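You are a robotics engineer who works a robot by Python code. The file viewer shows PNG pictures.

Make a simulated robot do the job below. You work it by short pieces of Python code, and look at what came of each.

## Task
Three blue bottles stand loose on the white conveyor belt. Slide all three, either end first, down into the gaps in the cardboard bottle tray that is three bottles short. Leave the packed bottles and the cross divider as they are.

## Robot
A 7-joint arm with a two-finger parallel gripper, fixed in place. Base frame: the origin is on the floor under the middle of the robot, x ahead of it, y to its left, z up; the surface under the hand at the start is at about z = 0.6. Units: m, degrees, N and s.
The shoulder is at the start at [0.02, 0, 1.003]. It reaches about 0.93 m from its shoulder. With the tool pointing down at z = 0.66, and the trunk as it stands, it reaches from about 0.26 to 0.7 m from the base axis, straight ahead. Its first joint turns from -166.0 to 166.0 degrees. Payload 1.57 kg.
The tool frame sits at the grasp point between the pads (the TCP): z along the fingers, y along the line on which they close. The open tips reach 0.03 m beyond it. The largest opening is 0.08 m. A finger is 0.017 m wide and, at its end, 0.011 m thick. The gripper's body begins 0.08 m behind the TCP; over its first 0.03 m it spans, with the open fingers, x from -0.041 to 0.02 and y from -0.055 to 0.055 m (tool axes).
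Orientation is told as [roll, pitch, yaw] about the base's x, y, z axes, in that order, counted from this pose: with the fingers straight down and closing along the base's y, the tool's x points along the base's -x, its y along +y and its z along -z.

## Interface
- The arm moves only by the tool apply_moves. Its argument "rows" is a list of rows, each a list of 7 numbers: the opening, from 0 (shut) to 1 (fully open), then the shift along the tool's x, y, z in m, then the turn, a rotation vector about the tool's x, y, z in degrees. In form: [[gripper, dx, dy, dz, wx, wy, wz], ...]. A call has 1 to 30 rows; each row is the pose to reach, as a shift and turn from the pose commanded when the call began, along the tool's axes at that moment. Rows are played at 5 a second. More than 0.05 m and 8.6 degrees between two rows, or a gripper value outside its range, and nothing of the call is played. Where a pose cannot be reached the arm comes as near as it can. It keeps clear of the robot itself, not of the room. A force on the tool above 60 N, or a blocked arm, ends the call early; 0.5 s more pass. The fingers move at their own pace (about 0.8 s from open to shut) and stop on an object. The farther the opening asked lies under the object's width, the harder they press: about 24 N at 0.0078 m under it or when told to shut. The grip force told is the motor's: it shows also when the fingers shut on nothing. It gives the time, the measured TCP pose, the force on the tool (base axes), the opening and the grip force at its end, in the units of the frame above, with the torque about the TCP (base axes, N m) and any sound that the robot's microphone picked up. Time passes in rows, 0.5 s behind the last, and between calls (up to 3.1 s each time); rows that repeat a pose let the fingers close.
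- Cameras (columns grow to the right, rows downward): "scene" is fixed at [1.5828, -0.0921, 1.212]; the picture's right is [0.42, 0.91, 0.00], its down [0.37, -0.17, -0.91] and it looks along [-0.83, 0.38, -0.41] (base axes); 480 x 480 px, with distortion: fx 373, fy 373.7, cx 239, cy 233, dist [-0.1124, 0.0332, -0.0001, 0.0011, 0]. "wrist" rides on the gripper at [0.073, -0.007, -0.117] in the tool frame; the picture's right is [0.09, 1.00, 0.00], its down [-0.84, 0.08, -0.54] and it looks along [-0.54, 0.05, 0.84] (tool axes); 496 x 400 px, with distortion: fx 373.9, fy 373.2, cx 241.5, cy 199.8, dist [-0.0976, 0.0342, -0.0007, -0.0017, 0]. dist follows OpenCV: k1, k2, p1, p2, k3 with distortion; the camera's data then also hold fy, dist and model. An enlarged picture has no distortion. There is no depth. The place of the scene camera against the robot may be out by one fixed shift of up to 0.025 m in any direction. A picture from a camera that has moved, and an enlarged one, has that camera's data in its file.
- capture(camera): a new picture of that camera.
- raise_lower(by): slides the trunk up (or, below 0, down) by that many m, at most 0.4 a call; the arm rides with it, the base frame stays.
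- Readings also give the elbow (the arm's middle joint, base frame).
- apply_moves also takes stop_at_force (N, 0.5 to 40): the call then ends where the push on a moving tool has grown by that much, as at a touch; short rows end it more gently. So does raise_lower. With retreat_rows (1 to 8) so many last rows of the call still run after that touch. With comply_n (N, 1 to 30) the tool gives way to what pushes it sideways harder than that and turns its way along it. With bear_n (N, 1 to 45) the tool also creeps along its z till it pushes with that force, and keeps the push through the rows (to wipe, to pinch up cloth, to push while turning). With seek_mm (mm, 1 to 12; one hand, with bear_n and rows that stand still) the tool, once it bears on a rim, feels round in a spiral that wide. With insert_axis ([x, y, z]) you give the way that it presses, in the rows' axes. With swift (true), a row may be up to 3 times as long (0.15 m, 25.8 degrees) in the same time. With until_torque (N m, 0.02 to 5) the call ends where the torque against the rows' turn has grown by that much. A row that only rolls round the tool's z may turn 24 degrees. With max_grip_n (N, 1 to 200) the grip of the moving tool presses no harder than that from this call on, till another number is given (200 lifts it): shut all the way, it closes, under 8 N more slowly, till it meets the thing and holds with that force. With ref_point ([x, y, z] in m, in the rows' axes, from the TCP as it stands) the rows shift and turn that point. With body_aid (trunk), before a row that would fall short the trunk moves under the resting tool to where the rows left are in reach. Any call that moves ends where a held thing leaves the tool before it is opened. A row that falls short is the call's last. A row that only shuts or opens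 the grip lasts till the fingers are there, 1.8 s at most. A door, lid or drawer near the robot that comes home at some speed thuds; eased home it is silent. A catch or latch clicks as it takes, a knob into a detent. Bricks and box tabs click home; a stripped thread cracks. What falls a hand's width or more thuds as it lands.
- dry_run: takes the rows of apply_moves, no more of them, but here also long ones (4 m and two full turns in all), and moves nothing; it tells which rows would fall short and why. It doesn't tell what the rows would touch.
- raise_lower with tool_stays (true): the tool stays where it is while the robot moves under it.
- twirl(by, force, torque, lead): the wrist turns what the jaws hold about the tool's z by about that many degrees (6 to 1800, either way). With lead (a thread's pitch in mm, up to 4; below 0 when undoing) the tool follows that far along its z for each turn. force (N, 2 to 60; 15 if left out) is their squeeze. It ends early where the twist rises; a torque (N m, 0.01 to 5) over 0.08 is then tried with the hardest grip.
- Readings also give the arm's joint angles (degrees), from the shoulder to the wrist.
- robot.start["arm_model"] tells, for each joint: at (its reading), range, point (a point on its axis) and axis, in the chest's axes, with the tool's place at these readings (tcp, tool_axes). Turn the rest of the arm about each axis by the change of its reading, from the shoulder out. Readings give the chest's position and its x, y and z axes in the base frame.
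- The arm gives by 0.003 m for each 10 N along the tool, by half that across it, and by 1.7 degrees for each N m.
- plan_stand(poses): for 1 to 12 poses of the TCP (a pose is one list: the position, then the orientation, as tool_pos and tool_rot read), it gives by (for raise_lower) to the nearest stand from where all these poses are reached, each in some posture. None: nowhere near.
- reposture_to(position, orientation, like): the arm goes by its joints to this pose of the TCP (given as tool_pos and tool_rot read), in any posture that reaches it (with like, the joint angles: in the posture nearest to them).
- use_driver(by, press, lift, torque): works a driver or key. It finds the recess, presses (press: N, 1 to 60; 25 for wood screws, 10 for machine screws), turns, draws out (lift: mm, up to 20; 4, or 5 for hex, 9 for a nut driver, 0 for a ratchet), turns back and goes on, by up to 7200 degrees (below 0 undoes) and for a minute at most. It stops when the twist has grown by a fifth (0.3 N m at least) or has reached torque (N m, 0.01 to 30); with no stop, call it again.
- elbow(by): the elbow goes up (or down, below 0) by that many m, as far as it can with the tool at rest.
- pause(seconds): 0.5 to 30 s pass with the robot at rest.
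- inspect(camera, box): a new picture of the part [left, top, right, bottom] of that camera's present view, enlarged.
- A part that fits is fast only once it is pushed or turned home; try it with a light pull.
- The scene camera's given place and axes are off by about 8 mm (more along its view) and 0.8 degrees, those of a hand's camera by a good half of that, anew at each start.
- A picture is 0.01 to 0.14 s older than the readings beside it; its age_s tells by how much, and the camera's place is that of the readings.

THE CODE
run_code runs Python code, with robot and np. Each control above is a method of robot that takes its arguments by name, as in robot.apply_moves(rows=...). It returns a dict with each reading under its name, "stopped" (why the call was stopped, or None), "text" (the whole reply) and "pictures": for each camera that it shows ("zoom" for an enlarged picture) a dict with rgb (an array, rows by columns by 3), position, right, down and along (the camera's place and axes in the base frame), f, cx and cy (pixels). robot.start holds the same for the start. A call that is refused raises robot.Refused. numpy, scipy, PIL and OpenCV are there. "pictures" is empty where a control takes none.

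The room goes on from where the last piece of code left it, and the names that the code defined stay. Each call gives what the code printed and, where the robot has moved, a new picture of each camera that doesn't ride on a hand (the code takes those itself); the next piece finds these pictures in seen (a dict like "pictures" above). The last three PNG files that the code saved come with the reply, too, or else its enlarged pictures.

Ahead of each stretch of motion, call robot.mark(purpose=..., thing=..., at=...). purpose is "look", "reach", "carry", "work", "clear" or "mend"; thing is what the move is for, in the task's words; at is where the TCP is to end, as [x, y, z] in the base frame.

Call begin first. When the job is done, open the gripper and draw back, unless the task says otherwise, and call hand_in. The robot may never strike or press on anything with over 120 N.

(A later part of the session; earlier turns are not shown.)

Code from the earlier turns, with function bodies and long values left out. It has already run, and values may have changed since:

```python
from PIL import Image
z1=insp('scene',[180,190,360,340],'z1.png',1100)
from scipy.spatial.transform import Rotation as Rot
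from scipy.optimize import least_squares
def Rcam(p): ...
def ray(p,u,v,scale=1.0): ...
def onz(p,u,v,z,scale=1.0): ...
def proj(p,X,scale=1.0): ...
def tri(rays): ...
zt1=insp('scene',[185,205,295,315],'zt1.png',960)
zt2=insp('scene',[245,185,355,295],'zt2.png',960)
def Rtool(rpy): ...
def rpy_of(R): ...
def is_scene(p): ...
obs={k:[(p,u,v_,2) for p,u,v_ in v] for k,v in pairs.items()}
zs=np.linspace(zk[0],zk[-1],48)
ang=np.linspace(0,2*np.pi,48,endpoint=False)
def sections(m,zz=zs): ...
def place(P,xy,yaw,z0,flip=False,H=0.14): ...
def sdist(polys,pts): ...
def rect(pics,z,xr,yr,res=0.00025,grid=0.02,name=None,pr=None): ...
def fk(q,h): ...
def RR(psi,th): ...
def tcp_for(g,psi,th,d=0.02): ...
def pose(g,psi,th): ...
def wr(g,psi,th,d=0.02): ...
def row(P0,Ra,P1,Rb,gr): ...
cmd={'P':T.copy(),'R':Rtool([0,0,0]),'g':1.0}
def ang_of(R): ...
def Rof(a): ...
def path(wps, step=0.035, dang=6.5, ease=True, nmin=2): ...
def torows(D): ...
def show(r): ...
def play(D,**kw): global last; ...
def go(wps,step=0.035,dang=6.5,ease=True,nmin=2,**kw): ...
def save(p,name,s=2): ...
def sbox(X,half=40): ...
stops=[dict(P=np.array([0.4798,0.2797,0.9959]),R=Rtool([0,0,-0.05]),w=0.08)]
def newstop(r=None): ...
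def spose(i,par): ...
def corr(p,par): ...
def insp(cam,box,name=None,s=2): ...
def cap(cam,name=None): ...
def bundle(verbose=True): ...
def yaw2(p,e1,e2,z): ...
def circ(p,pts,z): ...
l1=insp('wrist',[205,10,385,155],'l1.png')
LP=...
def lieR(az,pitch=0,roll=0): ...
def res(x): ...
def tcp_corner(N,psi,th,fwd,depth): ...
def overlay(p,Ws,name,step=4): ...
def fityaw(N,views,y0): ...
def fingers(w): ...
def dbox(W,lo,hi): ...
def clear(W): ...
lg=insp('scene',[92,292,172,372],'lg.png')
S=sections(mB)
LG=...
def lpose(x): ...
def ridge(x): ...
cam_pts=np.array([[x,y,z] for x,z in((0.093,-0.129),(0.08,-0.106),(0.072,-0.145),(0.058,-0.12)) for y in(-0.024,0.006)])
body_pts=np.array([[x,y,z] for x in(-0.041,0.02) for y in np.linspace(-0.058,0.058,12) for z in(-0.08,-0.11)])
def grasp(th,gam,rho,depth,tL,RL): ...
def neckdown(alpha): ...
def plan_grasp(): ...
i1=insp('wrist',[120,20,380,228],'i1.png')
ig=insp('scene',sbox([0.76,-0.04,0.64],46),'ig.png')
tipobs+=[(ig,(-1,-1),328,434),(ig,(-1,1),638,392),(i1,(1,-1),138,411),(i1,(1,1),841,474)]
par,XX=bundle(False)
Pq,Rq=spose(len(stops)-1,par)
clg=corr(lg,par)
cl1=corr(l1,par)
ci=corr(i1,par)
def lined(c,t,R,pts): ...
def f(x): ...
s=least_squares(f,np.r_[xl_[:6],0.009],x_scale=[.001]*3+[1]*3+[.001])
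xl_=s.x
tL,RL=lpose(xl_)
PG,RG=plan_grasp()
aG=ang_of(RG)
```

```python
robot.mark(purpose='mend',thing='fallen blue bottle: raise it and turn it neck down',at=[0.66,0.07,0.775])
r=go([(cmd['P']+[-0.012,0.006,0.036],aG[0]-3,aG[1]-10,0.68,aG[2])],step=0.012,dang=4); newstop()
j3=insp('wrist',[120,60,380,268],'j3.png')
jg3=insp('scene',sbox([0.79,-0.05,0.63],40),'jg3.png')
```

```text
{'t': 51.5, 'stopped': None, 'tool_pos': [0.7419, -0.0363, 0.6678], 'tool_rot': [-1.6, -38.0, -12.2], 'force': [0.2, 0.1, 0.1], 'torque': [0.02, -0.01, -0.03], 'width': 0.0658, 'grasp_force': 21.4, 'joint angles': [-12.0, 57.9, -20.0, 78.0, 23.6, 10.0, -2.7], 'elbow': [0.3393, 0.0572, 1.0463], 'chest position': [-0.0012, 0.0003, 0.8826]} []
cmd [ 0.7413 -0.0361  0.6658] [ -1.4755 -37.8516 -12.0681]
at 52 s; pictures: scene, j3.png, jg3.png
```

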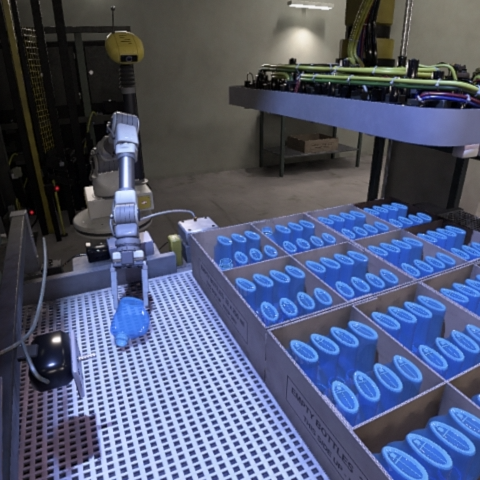

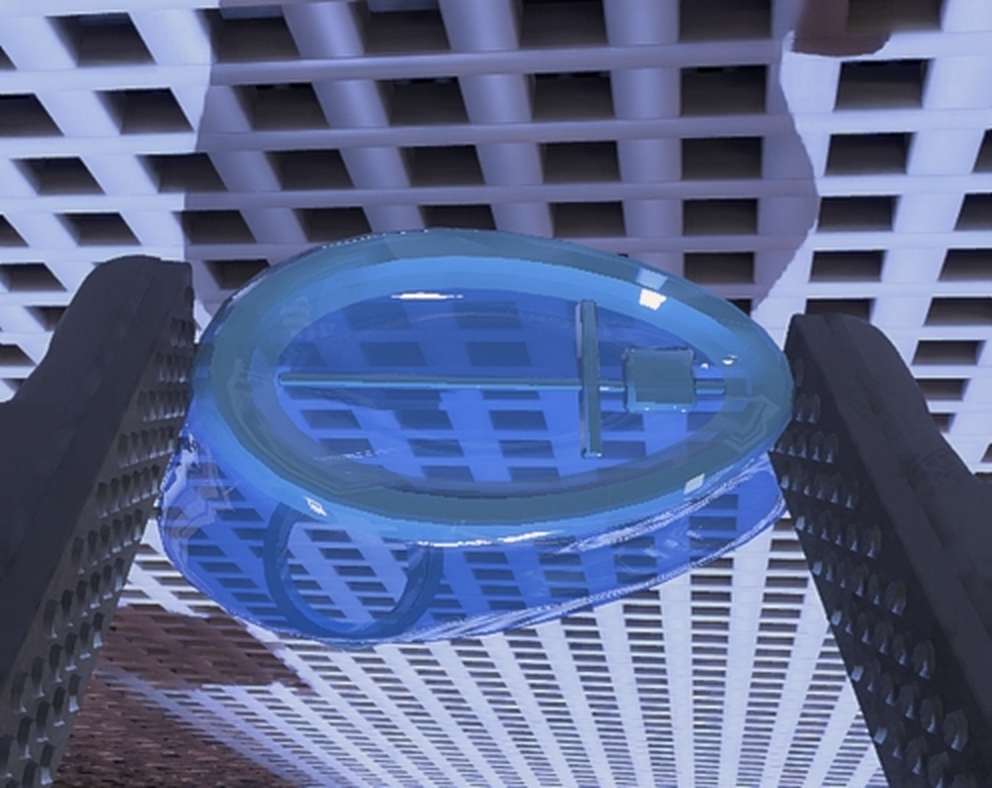

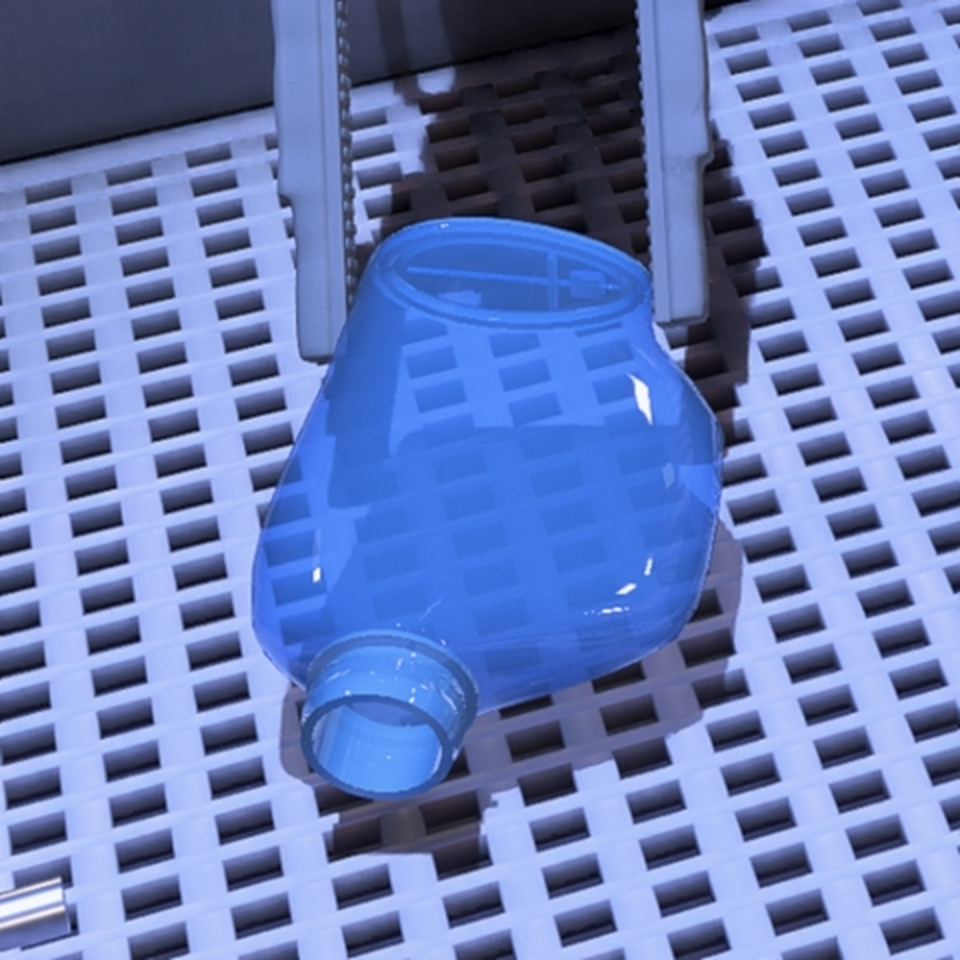

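```python
XC=np.array([0.0083,0,0.0022]); XM=np.array([0,0,0.14])
def inhand(ptobs,lineobs,t0,R0_,silobs=()):
    def f(x):
        t=t0+x[:3]; R=Rot.from_rotvec(x[3:]).as_matrix()@R0_; r=[]
        for p,Xb,uv in ptobs:
            P,Rt=spose(p['stop'],par); r+=list(proj(corr(p,par),P+Rt@(t+R@Xb),2)[0]-uv)
        for p,pts in lineobs:
            P,Rt=spose(p['stop'],par); r+=lined(corr(p,par),P+Rt@t,Rt@R,pts)
        for p,pts in silobs:
            P,Rt=spose(p['stop'],par); W=(S.reshape(-1,3)@R.T+t)@Rt.T+P
            r+=list(sdist(proj(corr(p,par),W,2).reshape(len(zs),-1,2),np.array(pts,float))/3)
        return np.r_[r,x[:3]/0.002,x[3:]/0.05]
    s=least_squares(f,np.zeros(6),x_scale=0.01); print(np.round(s.fun,1),s.x[:3],np.degrees(s.x[3:]))
    return t0+s.x[:3],Rot.from_rotvec(s.x[3:]).as_matrix()@R0_
th_,Rh_=inhand([(j3,XC,(590,381)),(jg3,XC,(552,282)),(j3,XM,(353,563)),(jg3,XM,(378,748))],[(j3,[(280,380),(724,385)])],RG.T@(tL-PG),RG.T@RL)
def hand_for(tb,Rb): 
    R=Rb@Rh_.T; return np.array(tb)-R@th_,R
Rb=neckdown(2); tb=np.array([0.666,0.2165,0.7445])
PA,RA=hand_for(tb,Rb); aA=ang_of(RA); print(PA,aA)
print(clear(fingers(0.073)@RA.T+PA),clear(S.reshape(-1,3)@Rb.T+tb),clear(np.vstack([cam_pts,body_pts])@RA.T+PA))
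neck=np.c_[0.0165*np.cos(ang),0.0165*np.sin(ang),0*ang+0.14]
St=np.vstack([S.reshape(-1,3),neck])@Rh_.T+th_
G=0.68
D=path([([0.675,0.0,0.755],-45,3,G,3),([0.657,0.06,0.81],-78,-32,G,9),([0.657,0.115,0.915],aA[0],aA[1],G,aA[2]),([PA[0],PA[1],PA[2]+0.168],aA[0],aA[1],G,aA[2])],step=0.024,dang=6.5)
print(len(D),robot.dry_run(rows=torows(D[:30]))['text'])
for d in D:
    R=Rof(d[3:6]); W=St@R.T+d[:3]; w=d[:3]-R[:,2]*0.225
    print(np.round(d[:6],3),'low',round(W[:,2].min(),3),'xmin',round(W[:,0].min(),3),'clr',min(clear(W).values()),'wrist',np.round(w,3),round(np.linalg.norm(w-[0.02,0,0.8826]),3))
```

```text
[ 0.2  1.7 -0.3 -1.9 -1.5  1.4  1.2  2.   0.7  1.6  0.2  0.4  0.   0.
 -0.   0.1] [0.0004 0.0008 0.0001] [ 0.1428 -0.0564  0.2827]
[0.6614 0.2034 0.7503] [-87.0271 -42.5993  11.304 ]
{'wall': 5.1, 'near': 6.0, 'tab': 65.3, 'div': 131.1, 'b1': 57.4, 'a1': 21.3, 'B2': 35.3} {'wall': 16.0, 'near': 26.0, 'tab': 59.0, 'div': 119.7, 'b1': 38.1, 'a1': 10.0, 'B2': 13.4} {'wall': 58.8, 'near': 58.7, 'tab': 106.5, 'div': 159.8, 'b1': 141.9, 'a1': 112.9, 'B2': 130.1}
26 every row is in reach
[  0.737  -0.035   0.671 -13.579  36.254  -1.3  ] low 0.615 xmin 0.73 clr 177.9 wrist [0.609 0.001 0.852] 0.59
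[  0.729  -0.032   0.68  -16.598  33.062  -0.941] low 0.617 xmin 0.72 clr 177.8 wrist [0.613 0.006 0.869] 0.593
[  0.718  -0.028   0.694 -21.113  28.287  -0.381] low 0.619 xmin 0.705 clr 176.8 wrist [0.619 0.012 0.892] 0.599
[  0.707  -0.024   0.707 -25.611  23.528   0.202] low 0.622 xmin 0.691 clr 173.3 wrist [0.626 0.014 0.913] 0.607
[  0.697  -0.019   0.719 -30.09   18.788   0.807] low 0.625 xmin 0.679 clr 168.8 wrist [0.633 0.015 0.932] 0.615
[  0.689  -0.014   0.731 -34.547  14.07    1.435] low 0.627 xmin 0.667 clr 163.7 wrist [0.641 0.013 0.949] 0.624
[  0.682  -0.008   0.742 -38.98    9.377   2.083] low 0.629 xmin 0.658 clr 158.3 wrist [0.648 0.009 0.964] 0.634
[  0.677  -0.002   0.752 -43.387   4.709   2.75 ] low 0.632 xmin 0.65 clr 152.5 wrist [0.656 0.003 0.976] 0.642
[  0.673   0.004   0.76  -47.77    0.074   3.439] low 0.633 xmin 0.645 clr 146.4 wrist [ 0.663 -0.005  0.985] 0.651
[  0.669   0.01    0.767 -52.139  -4.518   4.157] low 0.634 xmin 0.64 clr 140.1 wrist [ 0.667 -0.014  0.991] 0.657
[  0.667   0.016   0.772 -56.486  -9.072   4.896] low 0.635 xmin 0.636 clr 133.6 wrist [ 0.67  -0.024  0.994] 0.66
[  0.664   0.023   0.778 -60.802 -13.593   5.654] low 0.636 xmin 0.632 clr 126.9 wrist [ 0.67  -0.034  0.995] 0.661
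[  0.661   0.03    0.783 -65.083 -18.088   6.428] low 0.638 xmin 0.629 clr 120.2 wrist [ 0.668 -0.044  0.995] 0.659
[  0.659   0.038   0.789 -69.319 -22.563   7.222] low 0.641 xmin 0.627 clr 113.3 wrist [ 0.663 -0.052  0.995] 0.655
[  0.658   0.047   0.796 -73.495 -27.03    8.04 ] low 0.648 xmin 0.625 clr 106.5 wrist [ 0.656 -0.059  0.995] 0.649
[  0.657   0.058   0.808 -77.573 -31.516   8.903] low 0.659 xmin 0.622 clr 94.5 wrist [ 0.648 -0.063  0.998] 0.642
[  0.657   0.07    0.829 -80.623 -35.028   9.629] low 0.68 xmin 0.621 clr 84.0 wrist [ 0.641 -0.062  1.01 ] 0.637
[  0.657   0.078   0.851 -82.693 -37.451  10.153] low 0.703 xmin 0.621 clr 76.0 wrist [ 0.635 -0.061  1.027] 0.634
[  0.657   0.086   0.873 -84.406 -39.475  10.599] low 0.726 xmin 0.622 clr 67.3 wrist [ 0.63  -0.058  1.044] 0.633
[  0.657   0.095   0.895 -85.87  -41.215  10.989] low 0.748 xmin 0.622 clr 57.5 wrist [ 0.625 -0.053  1.061] 0.633
[  0.657   0.109   0.913 -86.947 -42.503  11.282] low 0.767 xmin 0.623 clr 43.3 wrist [ 0.621 -0.042  1.076] 0.633
[  0.657   0.133   0.916 -87.027 -42.599  11.304] low 0.771 xmin 0.623 clr 26.4 wrist [ 0.621 -0.019  1.079] 0.633
[  0.659   0.156   0.918 -87.027 -42.599  11.304] low 0.772 xmin 0.624 clr 21.9 wrist [0.622 0.005 1.08 ] 0.634
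[  0.66    0.18    0.918 -87.027 -42.599  11.304] low 0.772 xmin 0.626 clr 22.5 wrist [0.624 0.028 1.081] 0.636
[  0.661   0.196   0.918 -87.027 -42.599  11.304] low 0.772 xmin 0.627 clr 24.6 wrist [0.625 0.044 1.081] 0.638
[  0.661   0.203   0.918 -87.027 -42.599  11.304] low 0.773 xmin 0.627 clr 28.7 wrist [0.625 0.052 1.081] 0.639
at 52 s; pictures: scene
```

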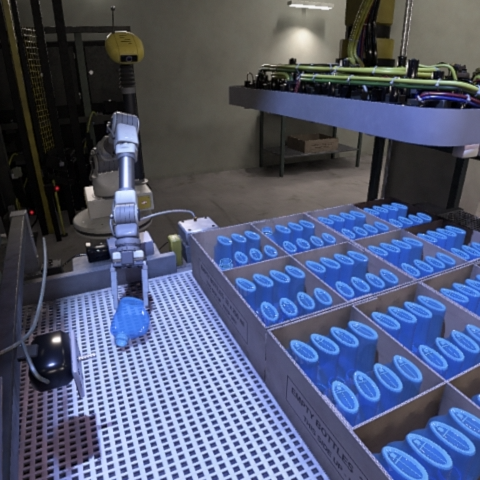

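```python
robot.mark(purpose='carry',thing='last blue bottle, neck first, to the near corner gap',at=list(map(float,PA)))
r=play(D); newstop()
w8=cap('wrist','w8.png')
k1=insp('wrist',[120,60,380,268],'k1.png')
kg=insp('scene',sbox([0.666,0.2165,0.82],44),'kg.png')
```

```text
{'t': 57.1, 'stopped': None, 'tool_pos': [0.6611, 0.2047, 0.9175], 'tool_rot': [11.2, 42.5, -86.9], 'force': [-0.1, 1.1, 0.0], 'torque': [0.0, -0.03, 0.02], 'width': 0.0658, 'grasp_force': 20.5, 'joint angles': [-13.9, 43.4, -17.6, 60.9, 57.4, 72.9, 77.3], 'elbow': [0.2849, 0.0514, 1.1206], 'chest position': [-0.0012, 0.0002, 0.8826]} []
cmd [0.6614 0.2034 0.9183] [ 11.304   42.5993 -87.0271]
at 57 s; pictures: scene, w8.png, k1.png, kg.png
```

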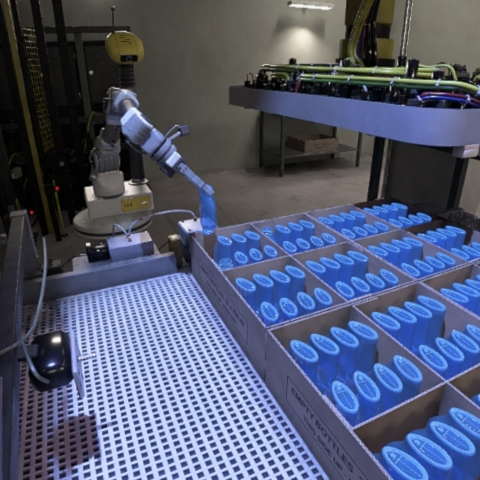

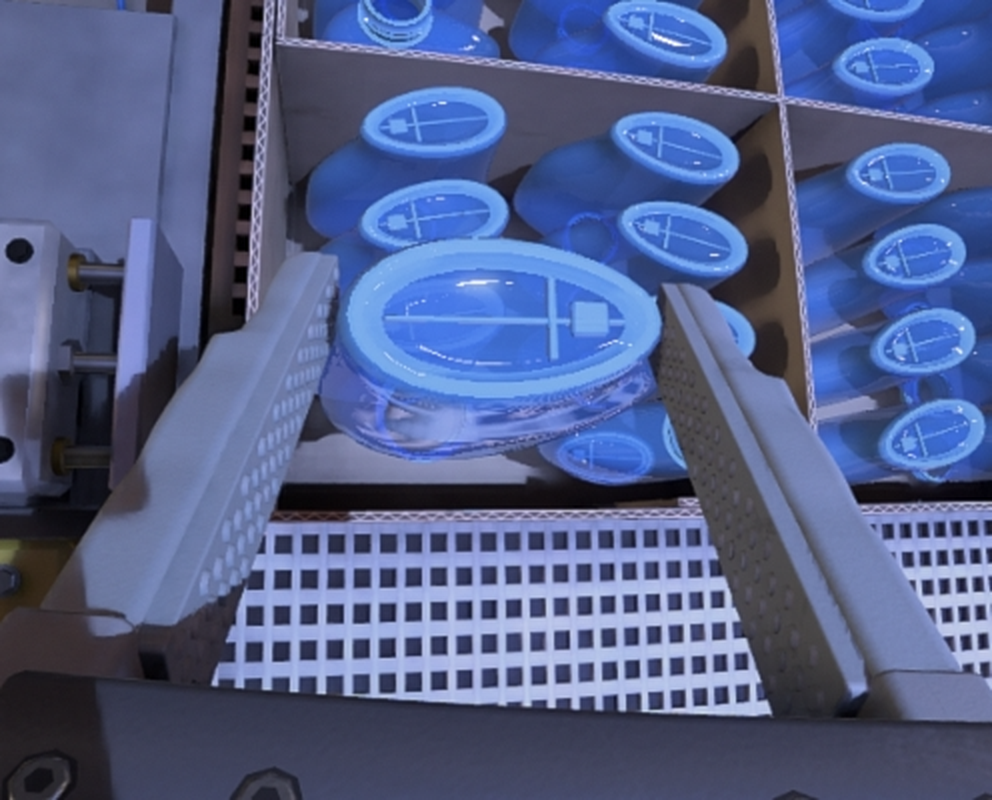

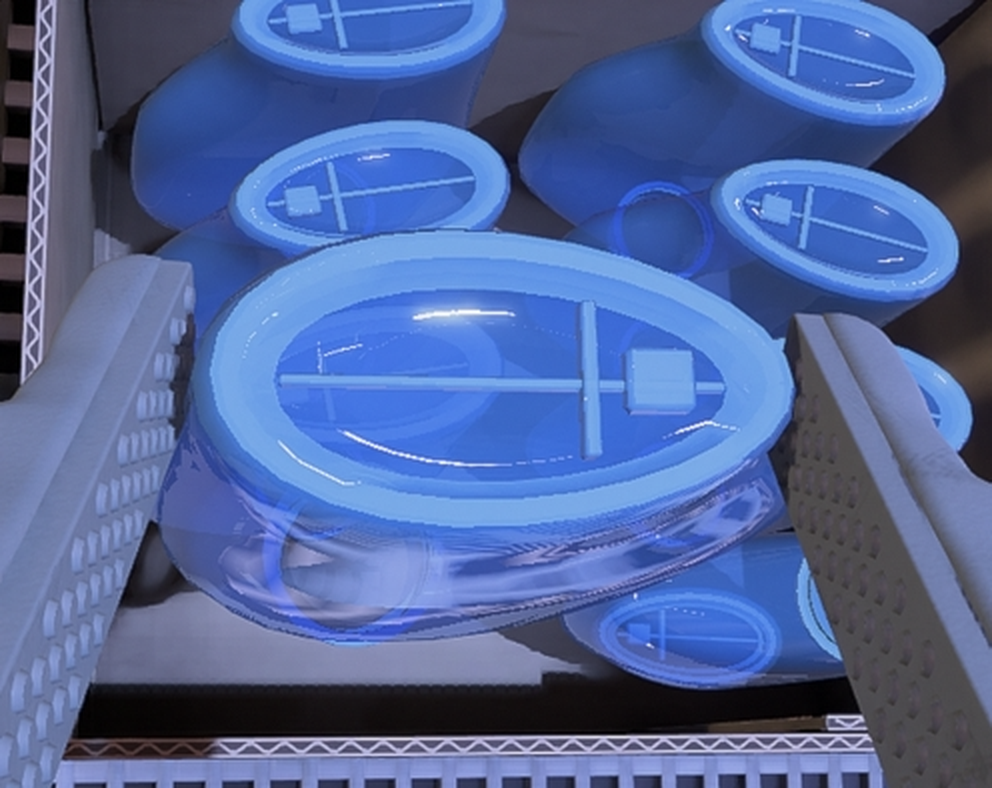

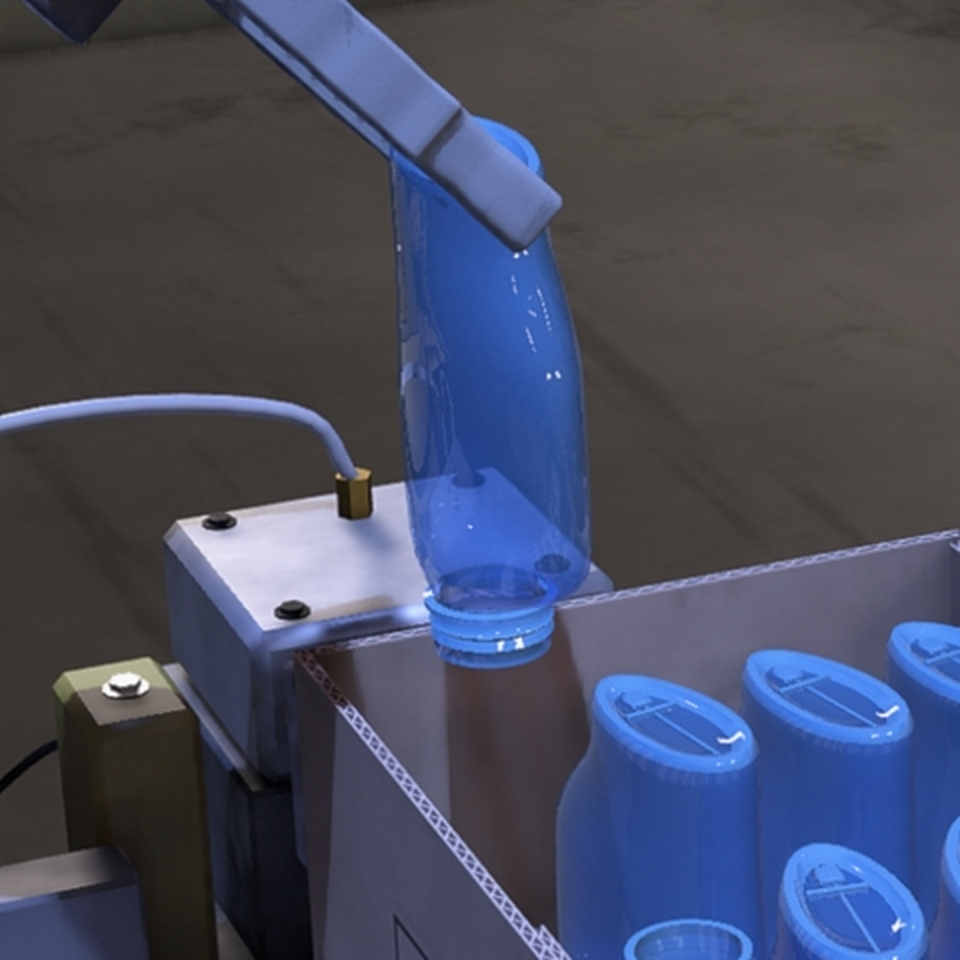

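```python
obs['a2'].append((k1,338,196,2)); obs['b2'].append((k1,807,218,2)); obs['b3'].append((k1,796,45,2)); obs['P2'].append((k1,827,722,2)); obs['a1'].append((k1,329,385,2))
par,XX=bundle(False); print(par[-6:],{k:XX[k] for k in('a1','a2','b2','P2','C0')})
th_,Rh_=inhand([(j3,XC,(590,381)),(jg3,XC,(552,282)),(j3,XM,(353,563)),(jg3,XM,(378,748)),(k1,XC,(590,381)),(kg,XM,(494,643))],[(k1,[(280,380),(724,387)])],th_,Rh_,[(kg,[(391,180),(396,280),(399,400),(408,500),(416,555),(541,160),(562,290),(580,370),(588,480),(591,560)])])
Pq,Rq=spose(len(stops)-1,par); Rbw=Rq@Rh_; tbw=Pq+Rq@th_; print(tbw,Rbw,Pq-cmd['P'])
ck=corr(k1,par); print('B2 cross',onz(ck,663,635,0.607,2),'B2 bulge',[onz(ck,565,618,z,2) for z in(0.65,0.66)],'wall',onz(ck,400,738,0.7495,2),onz(ck,47,150,0.7495,2))
overlay(kg,[S.reshape(-1,3)@Rbw.T+tbw],'ov.png')
```

```text
[-0.0004 -0.0001 -0.     -0.0002  0.001   0.0003] {'a1': array([0.6631, 0.2624, 0.7422]), 'a2': array([0.6651, 0.3078, 0.7422]), 'b2': array([0.7831, 0.311 , 0.7421]), 'P2': array([0.7785, 0.1859, 0.7479]), 'C0': array([0.5983, 0.1805, 0.7494])}
[-0.3  2.5 -0.6 -2.9 -2.3  4.2  0.3 -0.7 -0.3  2.5  2.5  1.3  1.5  2.
  2.9  3.7  3.6  2.3  1.7 -3.1 -3.4 -4.  -3.6 -3.2  0.  -0.  -0.1 -0.1
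 -0.1  0.1] [ 0.     -0.0001 -0.0002] [-0.164  -0.2609  0.2405]
[0.6653 0.2172 0.9121] [[ 0.9995  0.0318 -0.0029]
 [ 0.0318 -0.9995 -0.0052]
 [-0.0031  0.0051 -1.    ]] [-0.0006  0.0008 -0.0005]
B2 cross [0.7901 0.2184 0.607 ] B2 bulge [array([0.744 , 0.2193, 0.65  ]), array([0.7412, 0.2183, 0.66  ])] wall [0.6784 0.1827 0.7495] [0.6005 0.3107 0.7495]
at 57 s; pictures: ov.png
```

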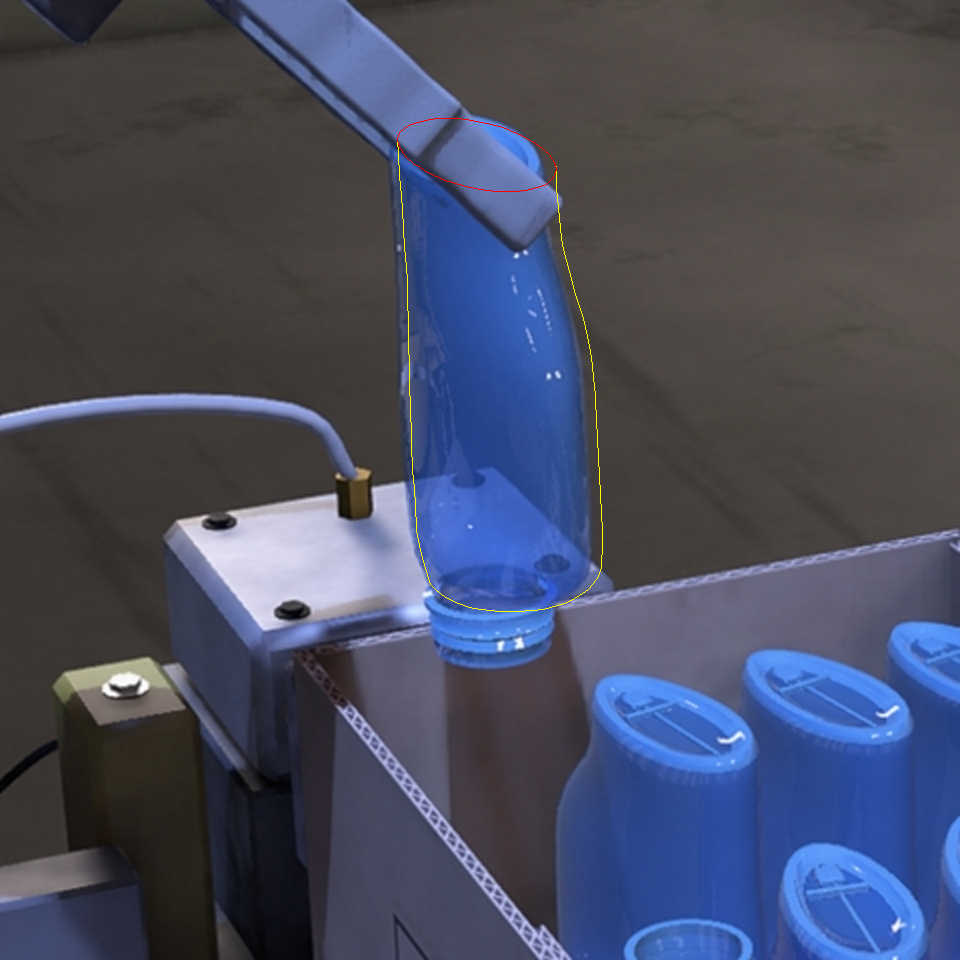

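```python
PA2=PA+[0.0005,-0.0003,0]
r=go([(PA2+[0,0,0.009],aA[0],aA[1],G,aA[2])],step=0.016)
if not r['stopped'] and np.linalg.norm(r['force'])<3:
    r=go([(PA2+[0,0,-0.002],aA[0],aA[1],G,aA[2])],step=0.0028,ease=False,stop_at_force=2.5)
newstop()
k2=insp('wrist',[60,20,440,324],'k2.png')
kg2=insp('scene',sbox([0.68,0.2165,0.74],40),'kg2.png')
```

```text
{'t': 59.8, 'stopped': None, 'tool_pos': [0.6613, 0.2025, 0.76], 'tool_rot': [11.2, 42.5, -86.9], 'force': [-0.3, -0.3, 0.4], 'torque': [0.0, -0.01, 0.04], 'width': 0.0658, 'grasp_force': 20.3, 'joint angles': [-12.6, 52.4, -13.8, 71.5, 64.4, 60.4, 60.4], 'elbow': [0.3204, 0.0601, 1.0742], 'chest position': [-0.0012, 0.0002, 0.8826]} []
cmd [0.6619 0.2031 0.7593] [ 11.304   42.5993 -87.0271]
t: 61.5
tool_pos: [0.6608, 0.2036, 0.7494]
tool_rot: [11.5, 42.6, -86.8]
force: [-0.2, -0.3, 0.7]
torque: [0.02, -0.01, -0.03]
width: 0.0657
grasp_force: 20.4
joint angles: [-13.5, 53.5, -15.0, 71.7, 66.2, 60.4, 59.2]
elbow: [0.3248, 0.0633, 1.0694]
joints allow a turn about the tool's z of: [110.0, -290.0]
trunk travel left (down, up): [-0.064, 0.416]
chest position: [-0.0008, 0.0006, 0.8841]
chest axes: [[1.0, 0.0, 0.0], [0.0, 1.0, 0.0], [0.0, 0.0, 1.0]]
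stopped in row 4: the force on the tool changed by as much as was asked; the commanded pose now lies on the row's line, as far along as the tool got
{'t': 61.5, 'stopped': "stopped in row 4: the force on the tool changed by as much as was asked; the commanded pose now lies on the row's line, as far along as the tool got", 'tool_pos': [0.6608, 0.2036, 0.7494], 'tool_rot': [11.5, 42.6, -86.8], 'force': [-0.2, -0.3, 0.7], 'torque': [0.02, -0.01, -0.03], 'width': 0.0657, 'grasp_force': 20.4, 'joint angles': [-13.5, 53.5, -15.0, 71.7, 66.2, 60.4, 59.2], 'elbow': [0.3248, 0.0633, 1.0694], 'chest position': [-0.0008, 0.0006, 0.8841]} []
cmd [0.6608 0.2036 0.7494] [ 11.5  42.6 -86.8]
at 62 s; pictures: scene, k2.png, kg2.png
```

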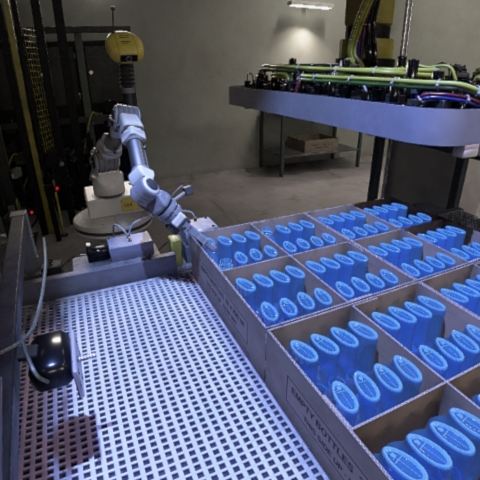

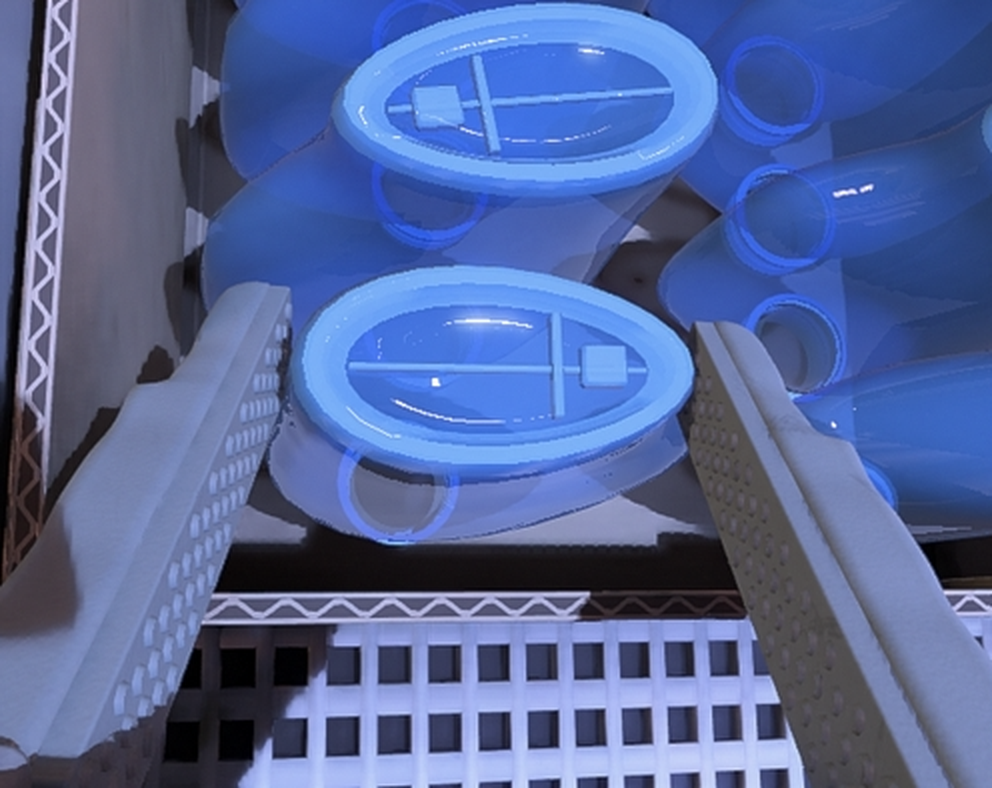

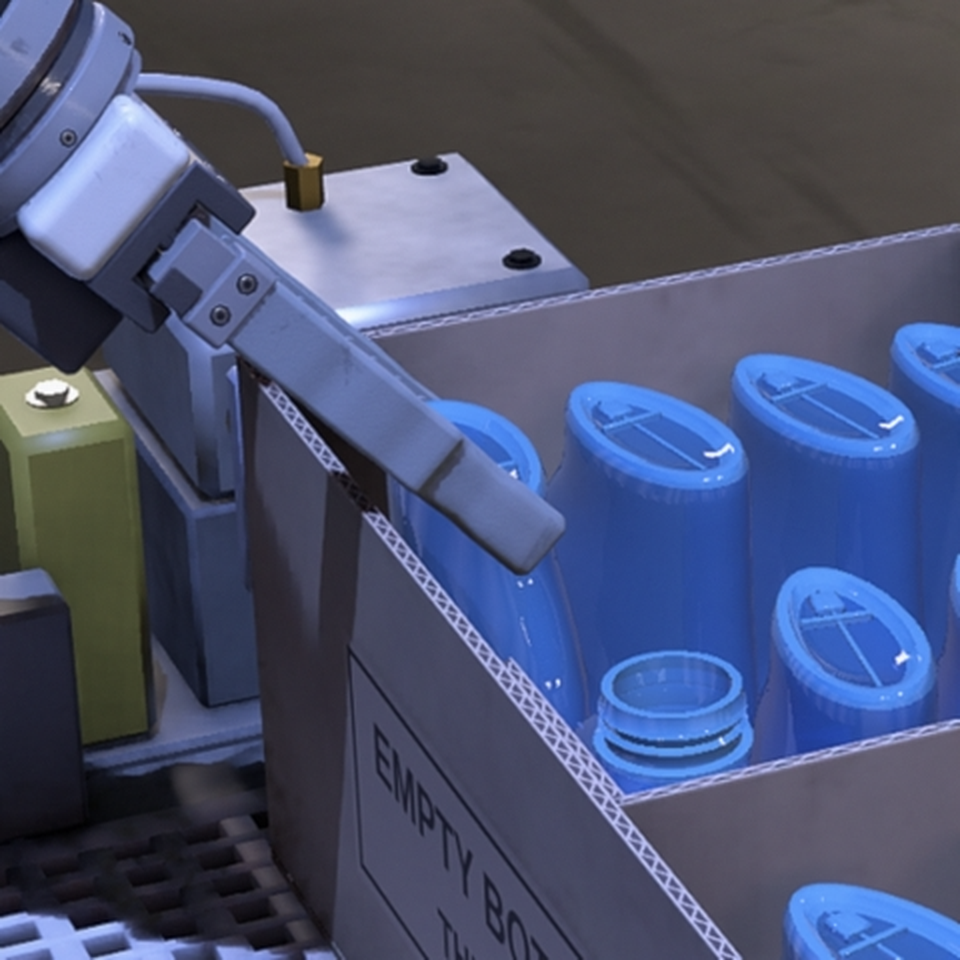

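```python
cmd.update(P=np.array([0.6613,0.2033,0.7496]),R=RA.copy())
P1_=cmd['P']-RA[:,2]*0.04+RA[:,0]*0.014
P2_=P1_+np.array([0.0,-0.08,0.11])
robot.mark(purpose='clear',thing='last blue bottle in the near corner gap',at=list(map(float,P2_)))
r=play(np.array([np.r_[cmd['P'],aA,0.925]]))
print(clear(fingers(r['width'])@RA.T+cmd['P']))
if r['width']>0.071 and r['grasp_force']<2:
    D=path([(P1_,aA[0],aA[1],0.925,aA[2]),(P2_,aA[0],aA[1],0.925,aA[2])],step=0.022)
    print(np.round((D[:4,:3]-cmd['P'])@RA,4))
    r=play(D)
newstop()
w9=cap('wrist','w9.png')
zE=insp('scene',[180,190,360,340],'zE.png')
zt1e=insp('scene',[185,205,295,315]); zt2e=insp('scene',[245,185,355,295])
df=[np.clip(np.abs(a['rgb'].astype(int)-b['rgb'].astype(int))*2,0,255).astype(np.uint8) for a,b in((zt1,zt1e),(zt2,zt2e),(z1,zE))]
Image.fromarray(np.hstack(df)).save('diff.png')
```

```text
{'t': 62.1, 'stopped': None, 'tool_pos': [0.6608, 0.2035, 0.7494], 'tool_rot': [11.5, 42.6, -86.8], 'force': [0.5, -0.2, -0.8], 'torque': [-0.01, 0.03, -0.03], 'width': 0.0737, 'grasp_force': 0.1, 'joint angles': [-13.5, 53.5, -15.0, 71.7, 66.2, 60.4, 59.2], 'elbow': [0.3248, 0.0633, 1.0694], 'chest position': [-0.0008, 0.0006, 0.8841]} []
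cmd [0.6613 0.2033 0.7496] [ 11.304   42.5993 -87.0271]
{'wall': 4.6, 'near': 5.4, 'tab': 65.0, 'div': 130.9, 'b1': 57.0, 'a1': 21.2, 'B2': 34.7}
[[ 0.0025 -0.0003 -0.0061]
 [ 0.0072 -0.001  -0.0185]
 [ 0.0133 -0.0004 -0.0374]
 [ 0.0181  0.0028 -0.0564]]
{'t': 64.8, 'stopped': None, 'tool_pos': [0.6547, 0.1057, 0.9], 'tool_rot': [11.5, 42.6, -86.8], 'force': [-0.4, 0.3, 1.2], 'torque': [0.04, -0.03, 0.0], 'width': 0.0737, 'grasp_force': 0.1, 'joint angles': [-5.7, 42.8, -18.5, 65.8, 58.2, 77.0, 67.3], 'elbow': [0.2875, 0.0163, 1.1271], 'chest position': [-0.0008, 0.0006, 0.8841]} []
cmd [0.6543 0.1067 0.8979] [ 11.304   42.5993 -87.0271]
at 65 s; pictures: scene, w9.png, zE.png, diff.png
```

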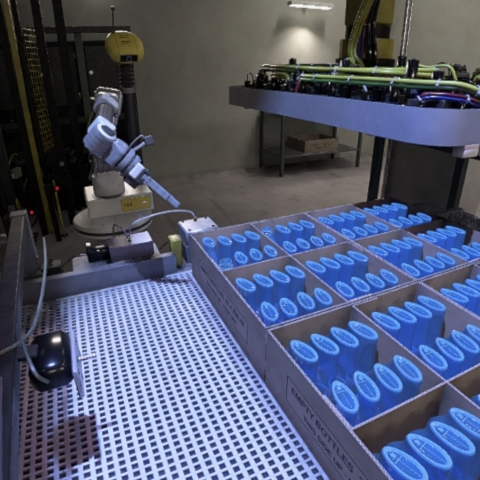

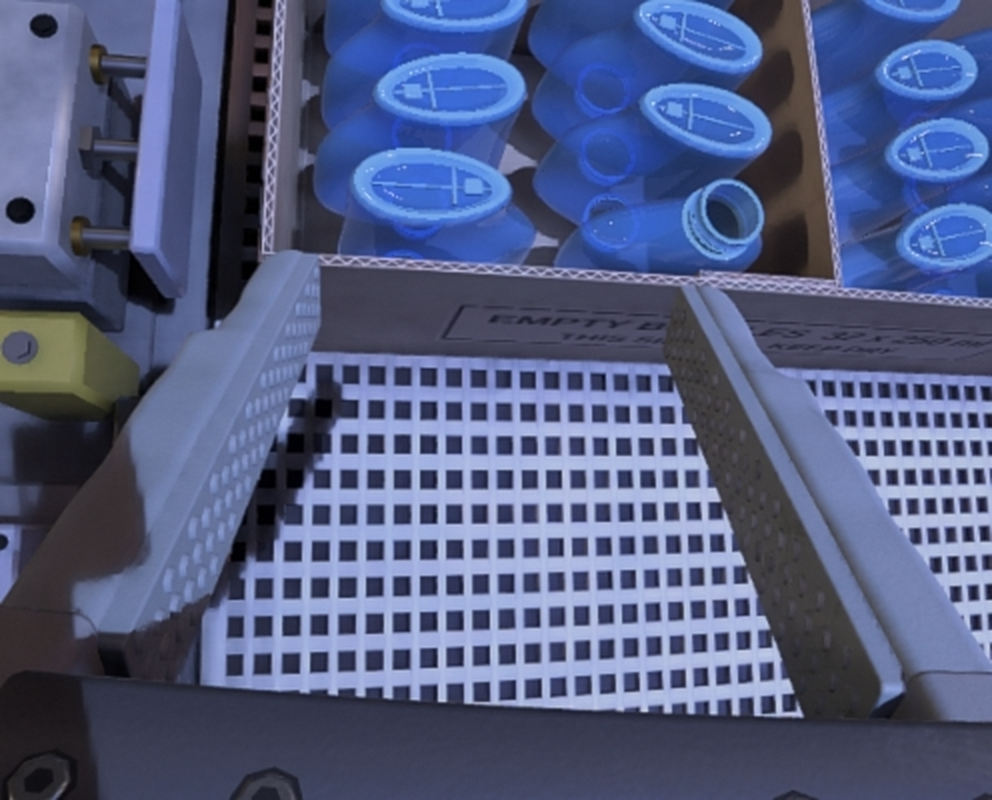

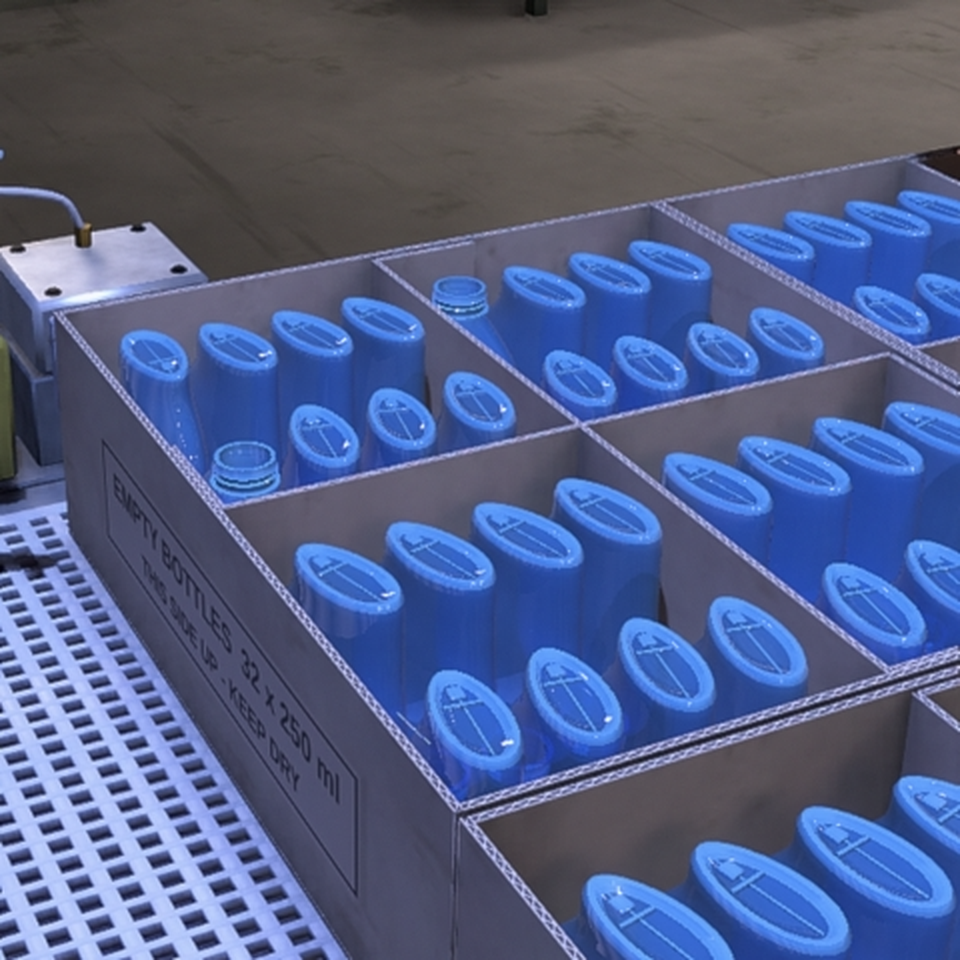

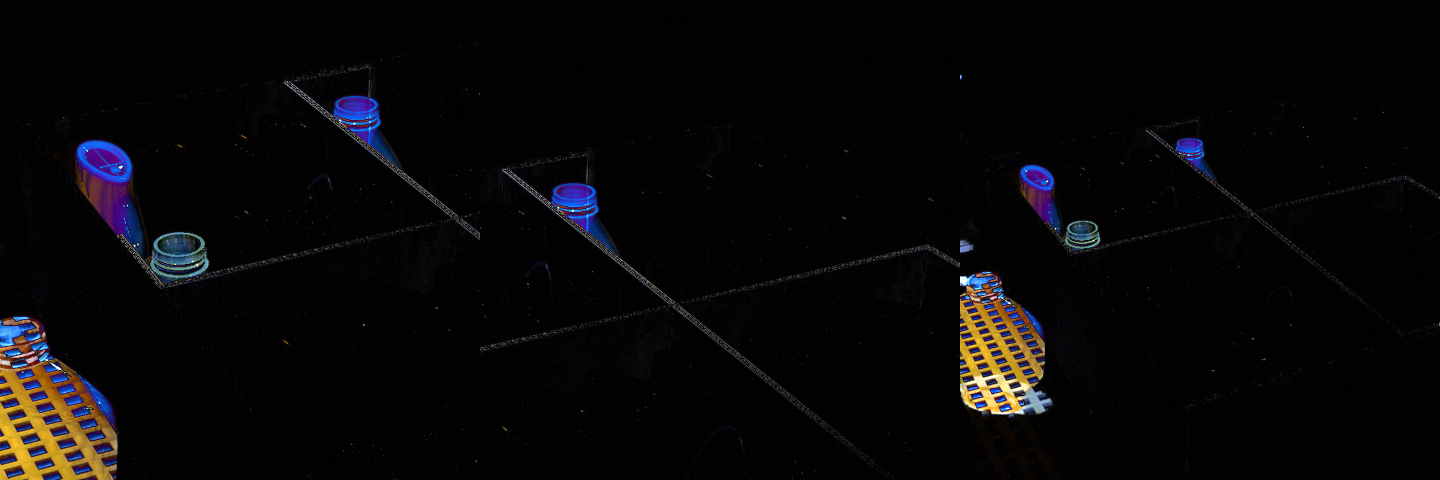

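```python
print('now',onz(corr(w9,par),455,186,0.7422,2),'when held',onz(corr(k2,par),558,368,0.7422,2),'neighbour',onz(corr(w9,par),432,90,0.7422,2),XX['a1'])
```

```text
now [0.6736 0.2184 0.7422] when held [0.6735 0.2168 0.7422] neighbour [0.6638 0.262  0.7422] [0.6631 0.2624 0.7422]
at 65 s; pictures: none, as the robot has not moved
```

Request:
hand_in()

```text
Handed in.
```

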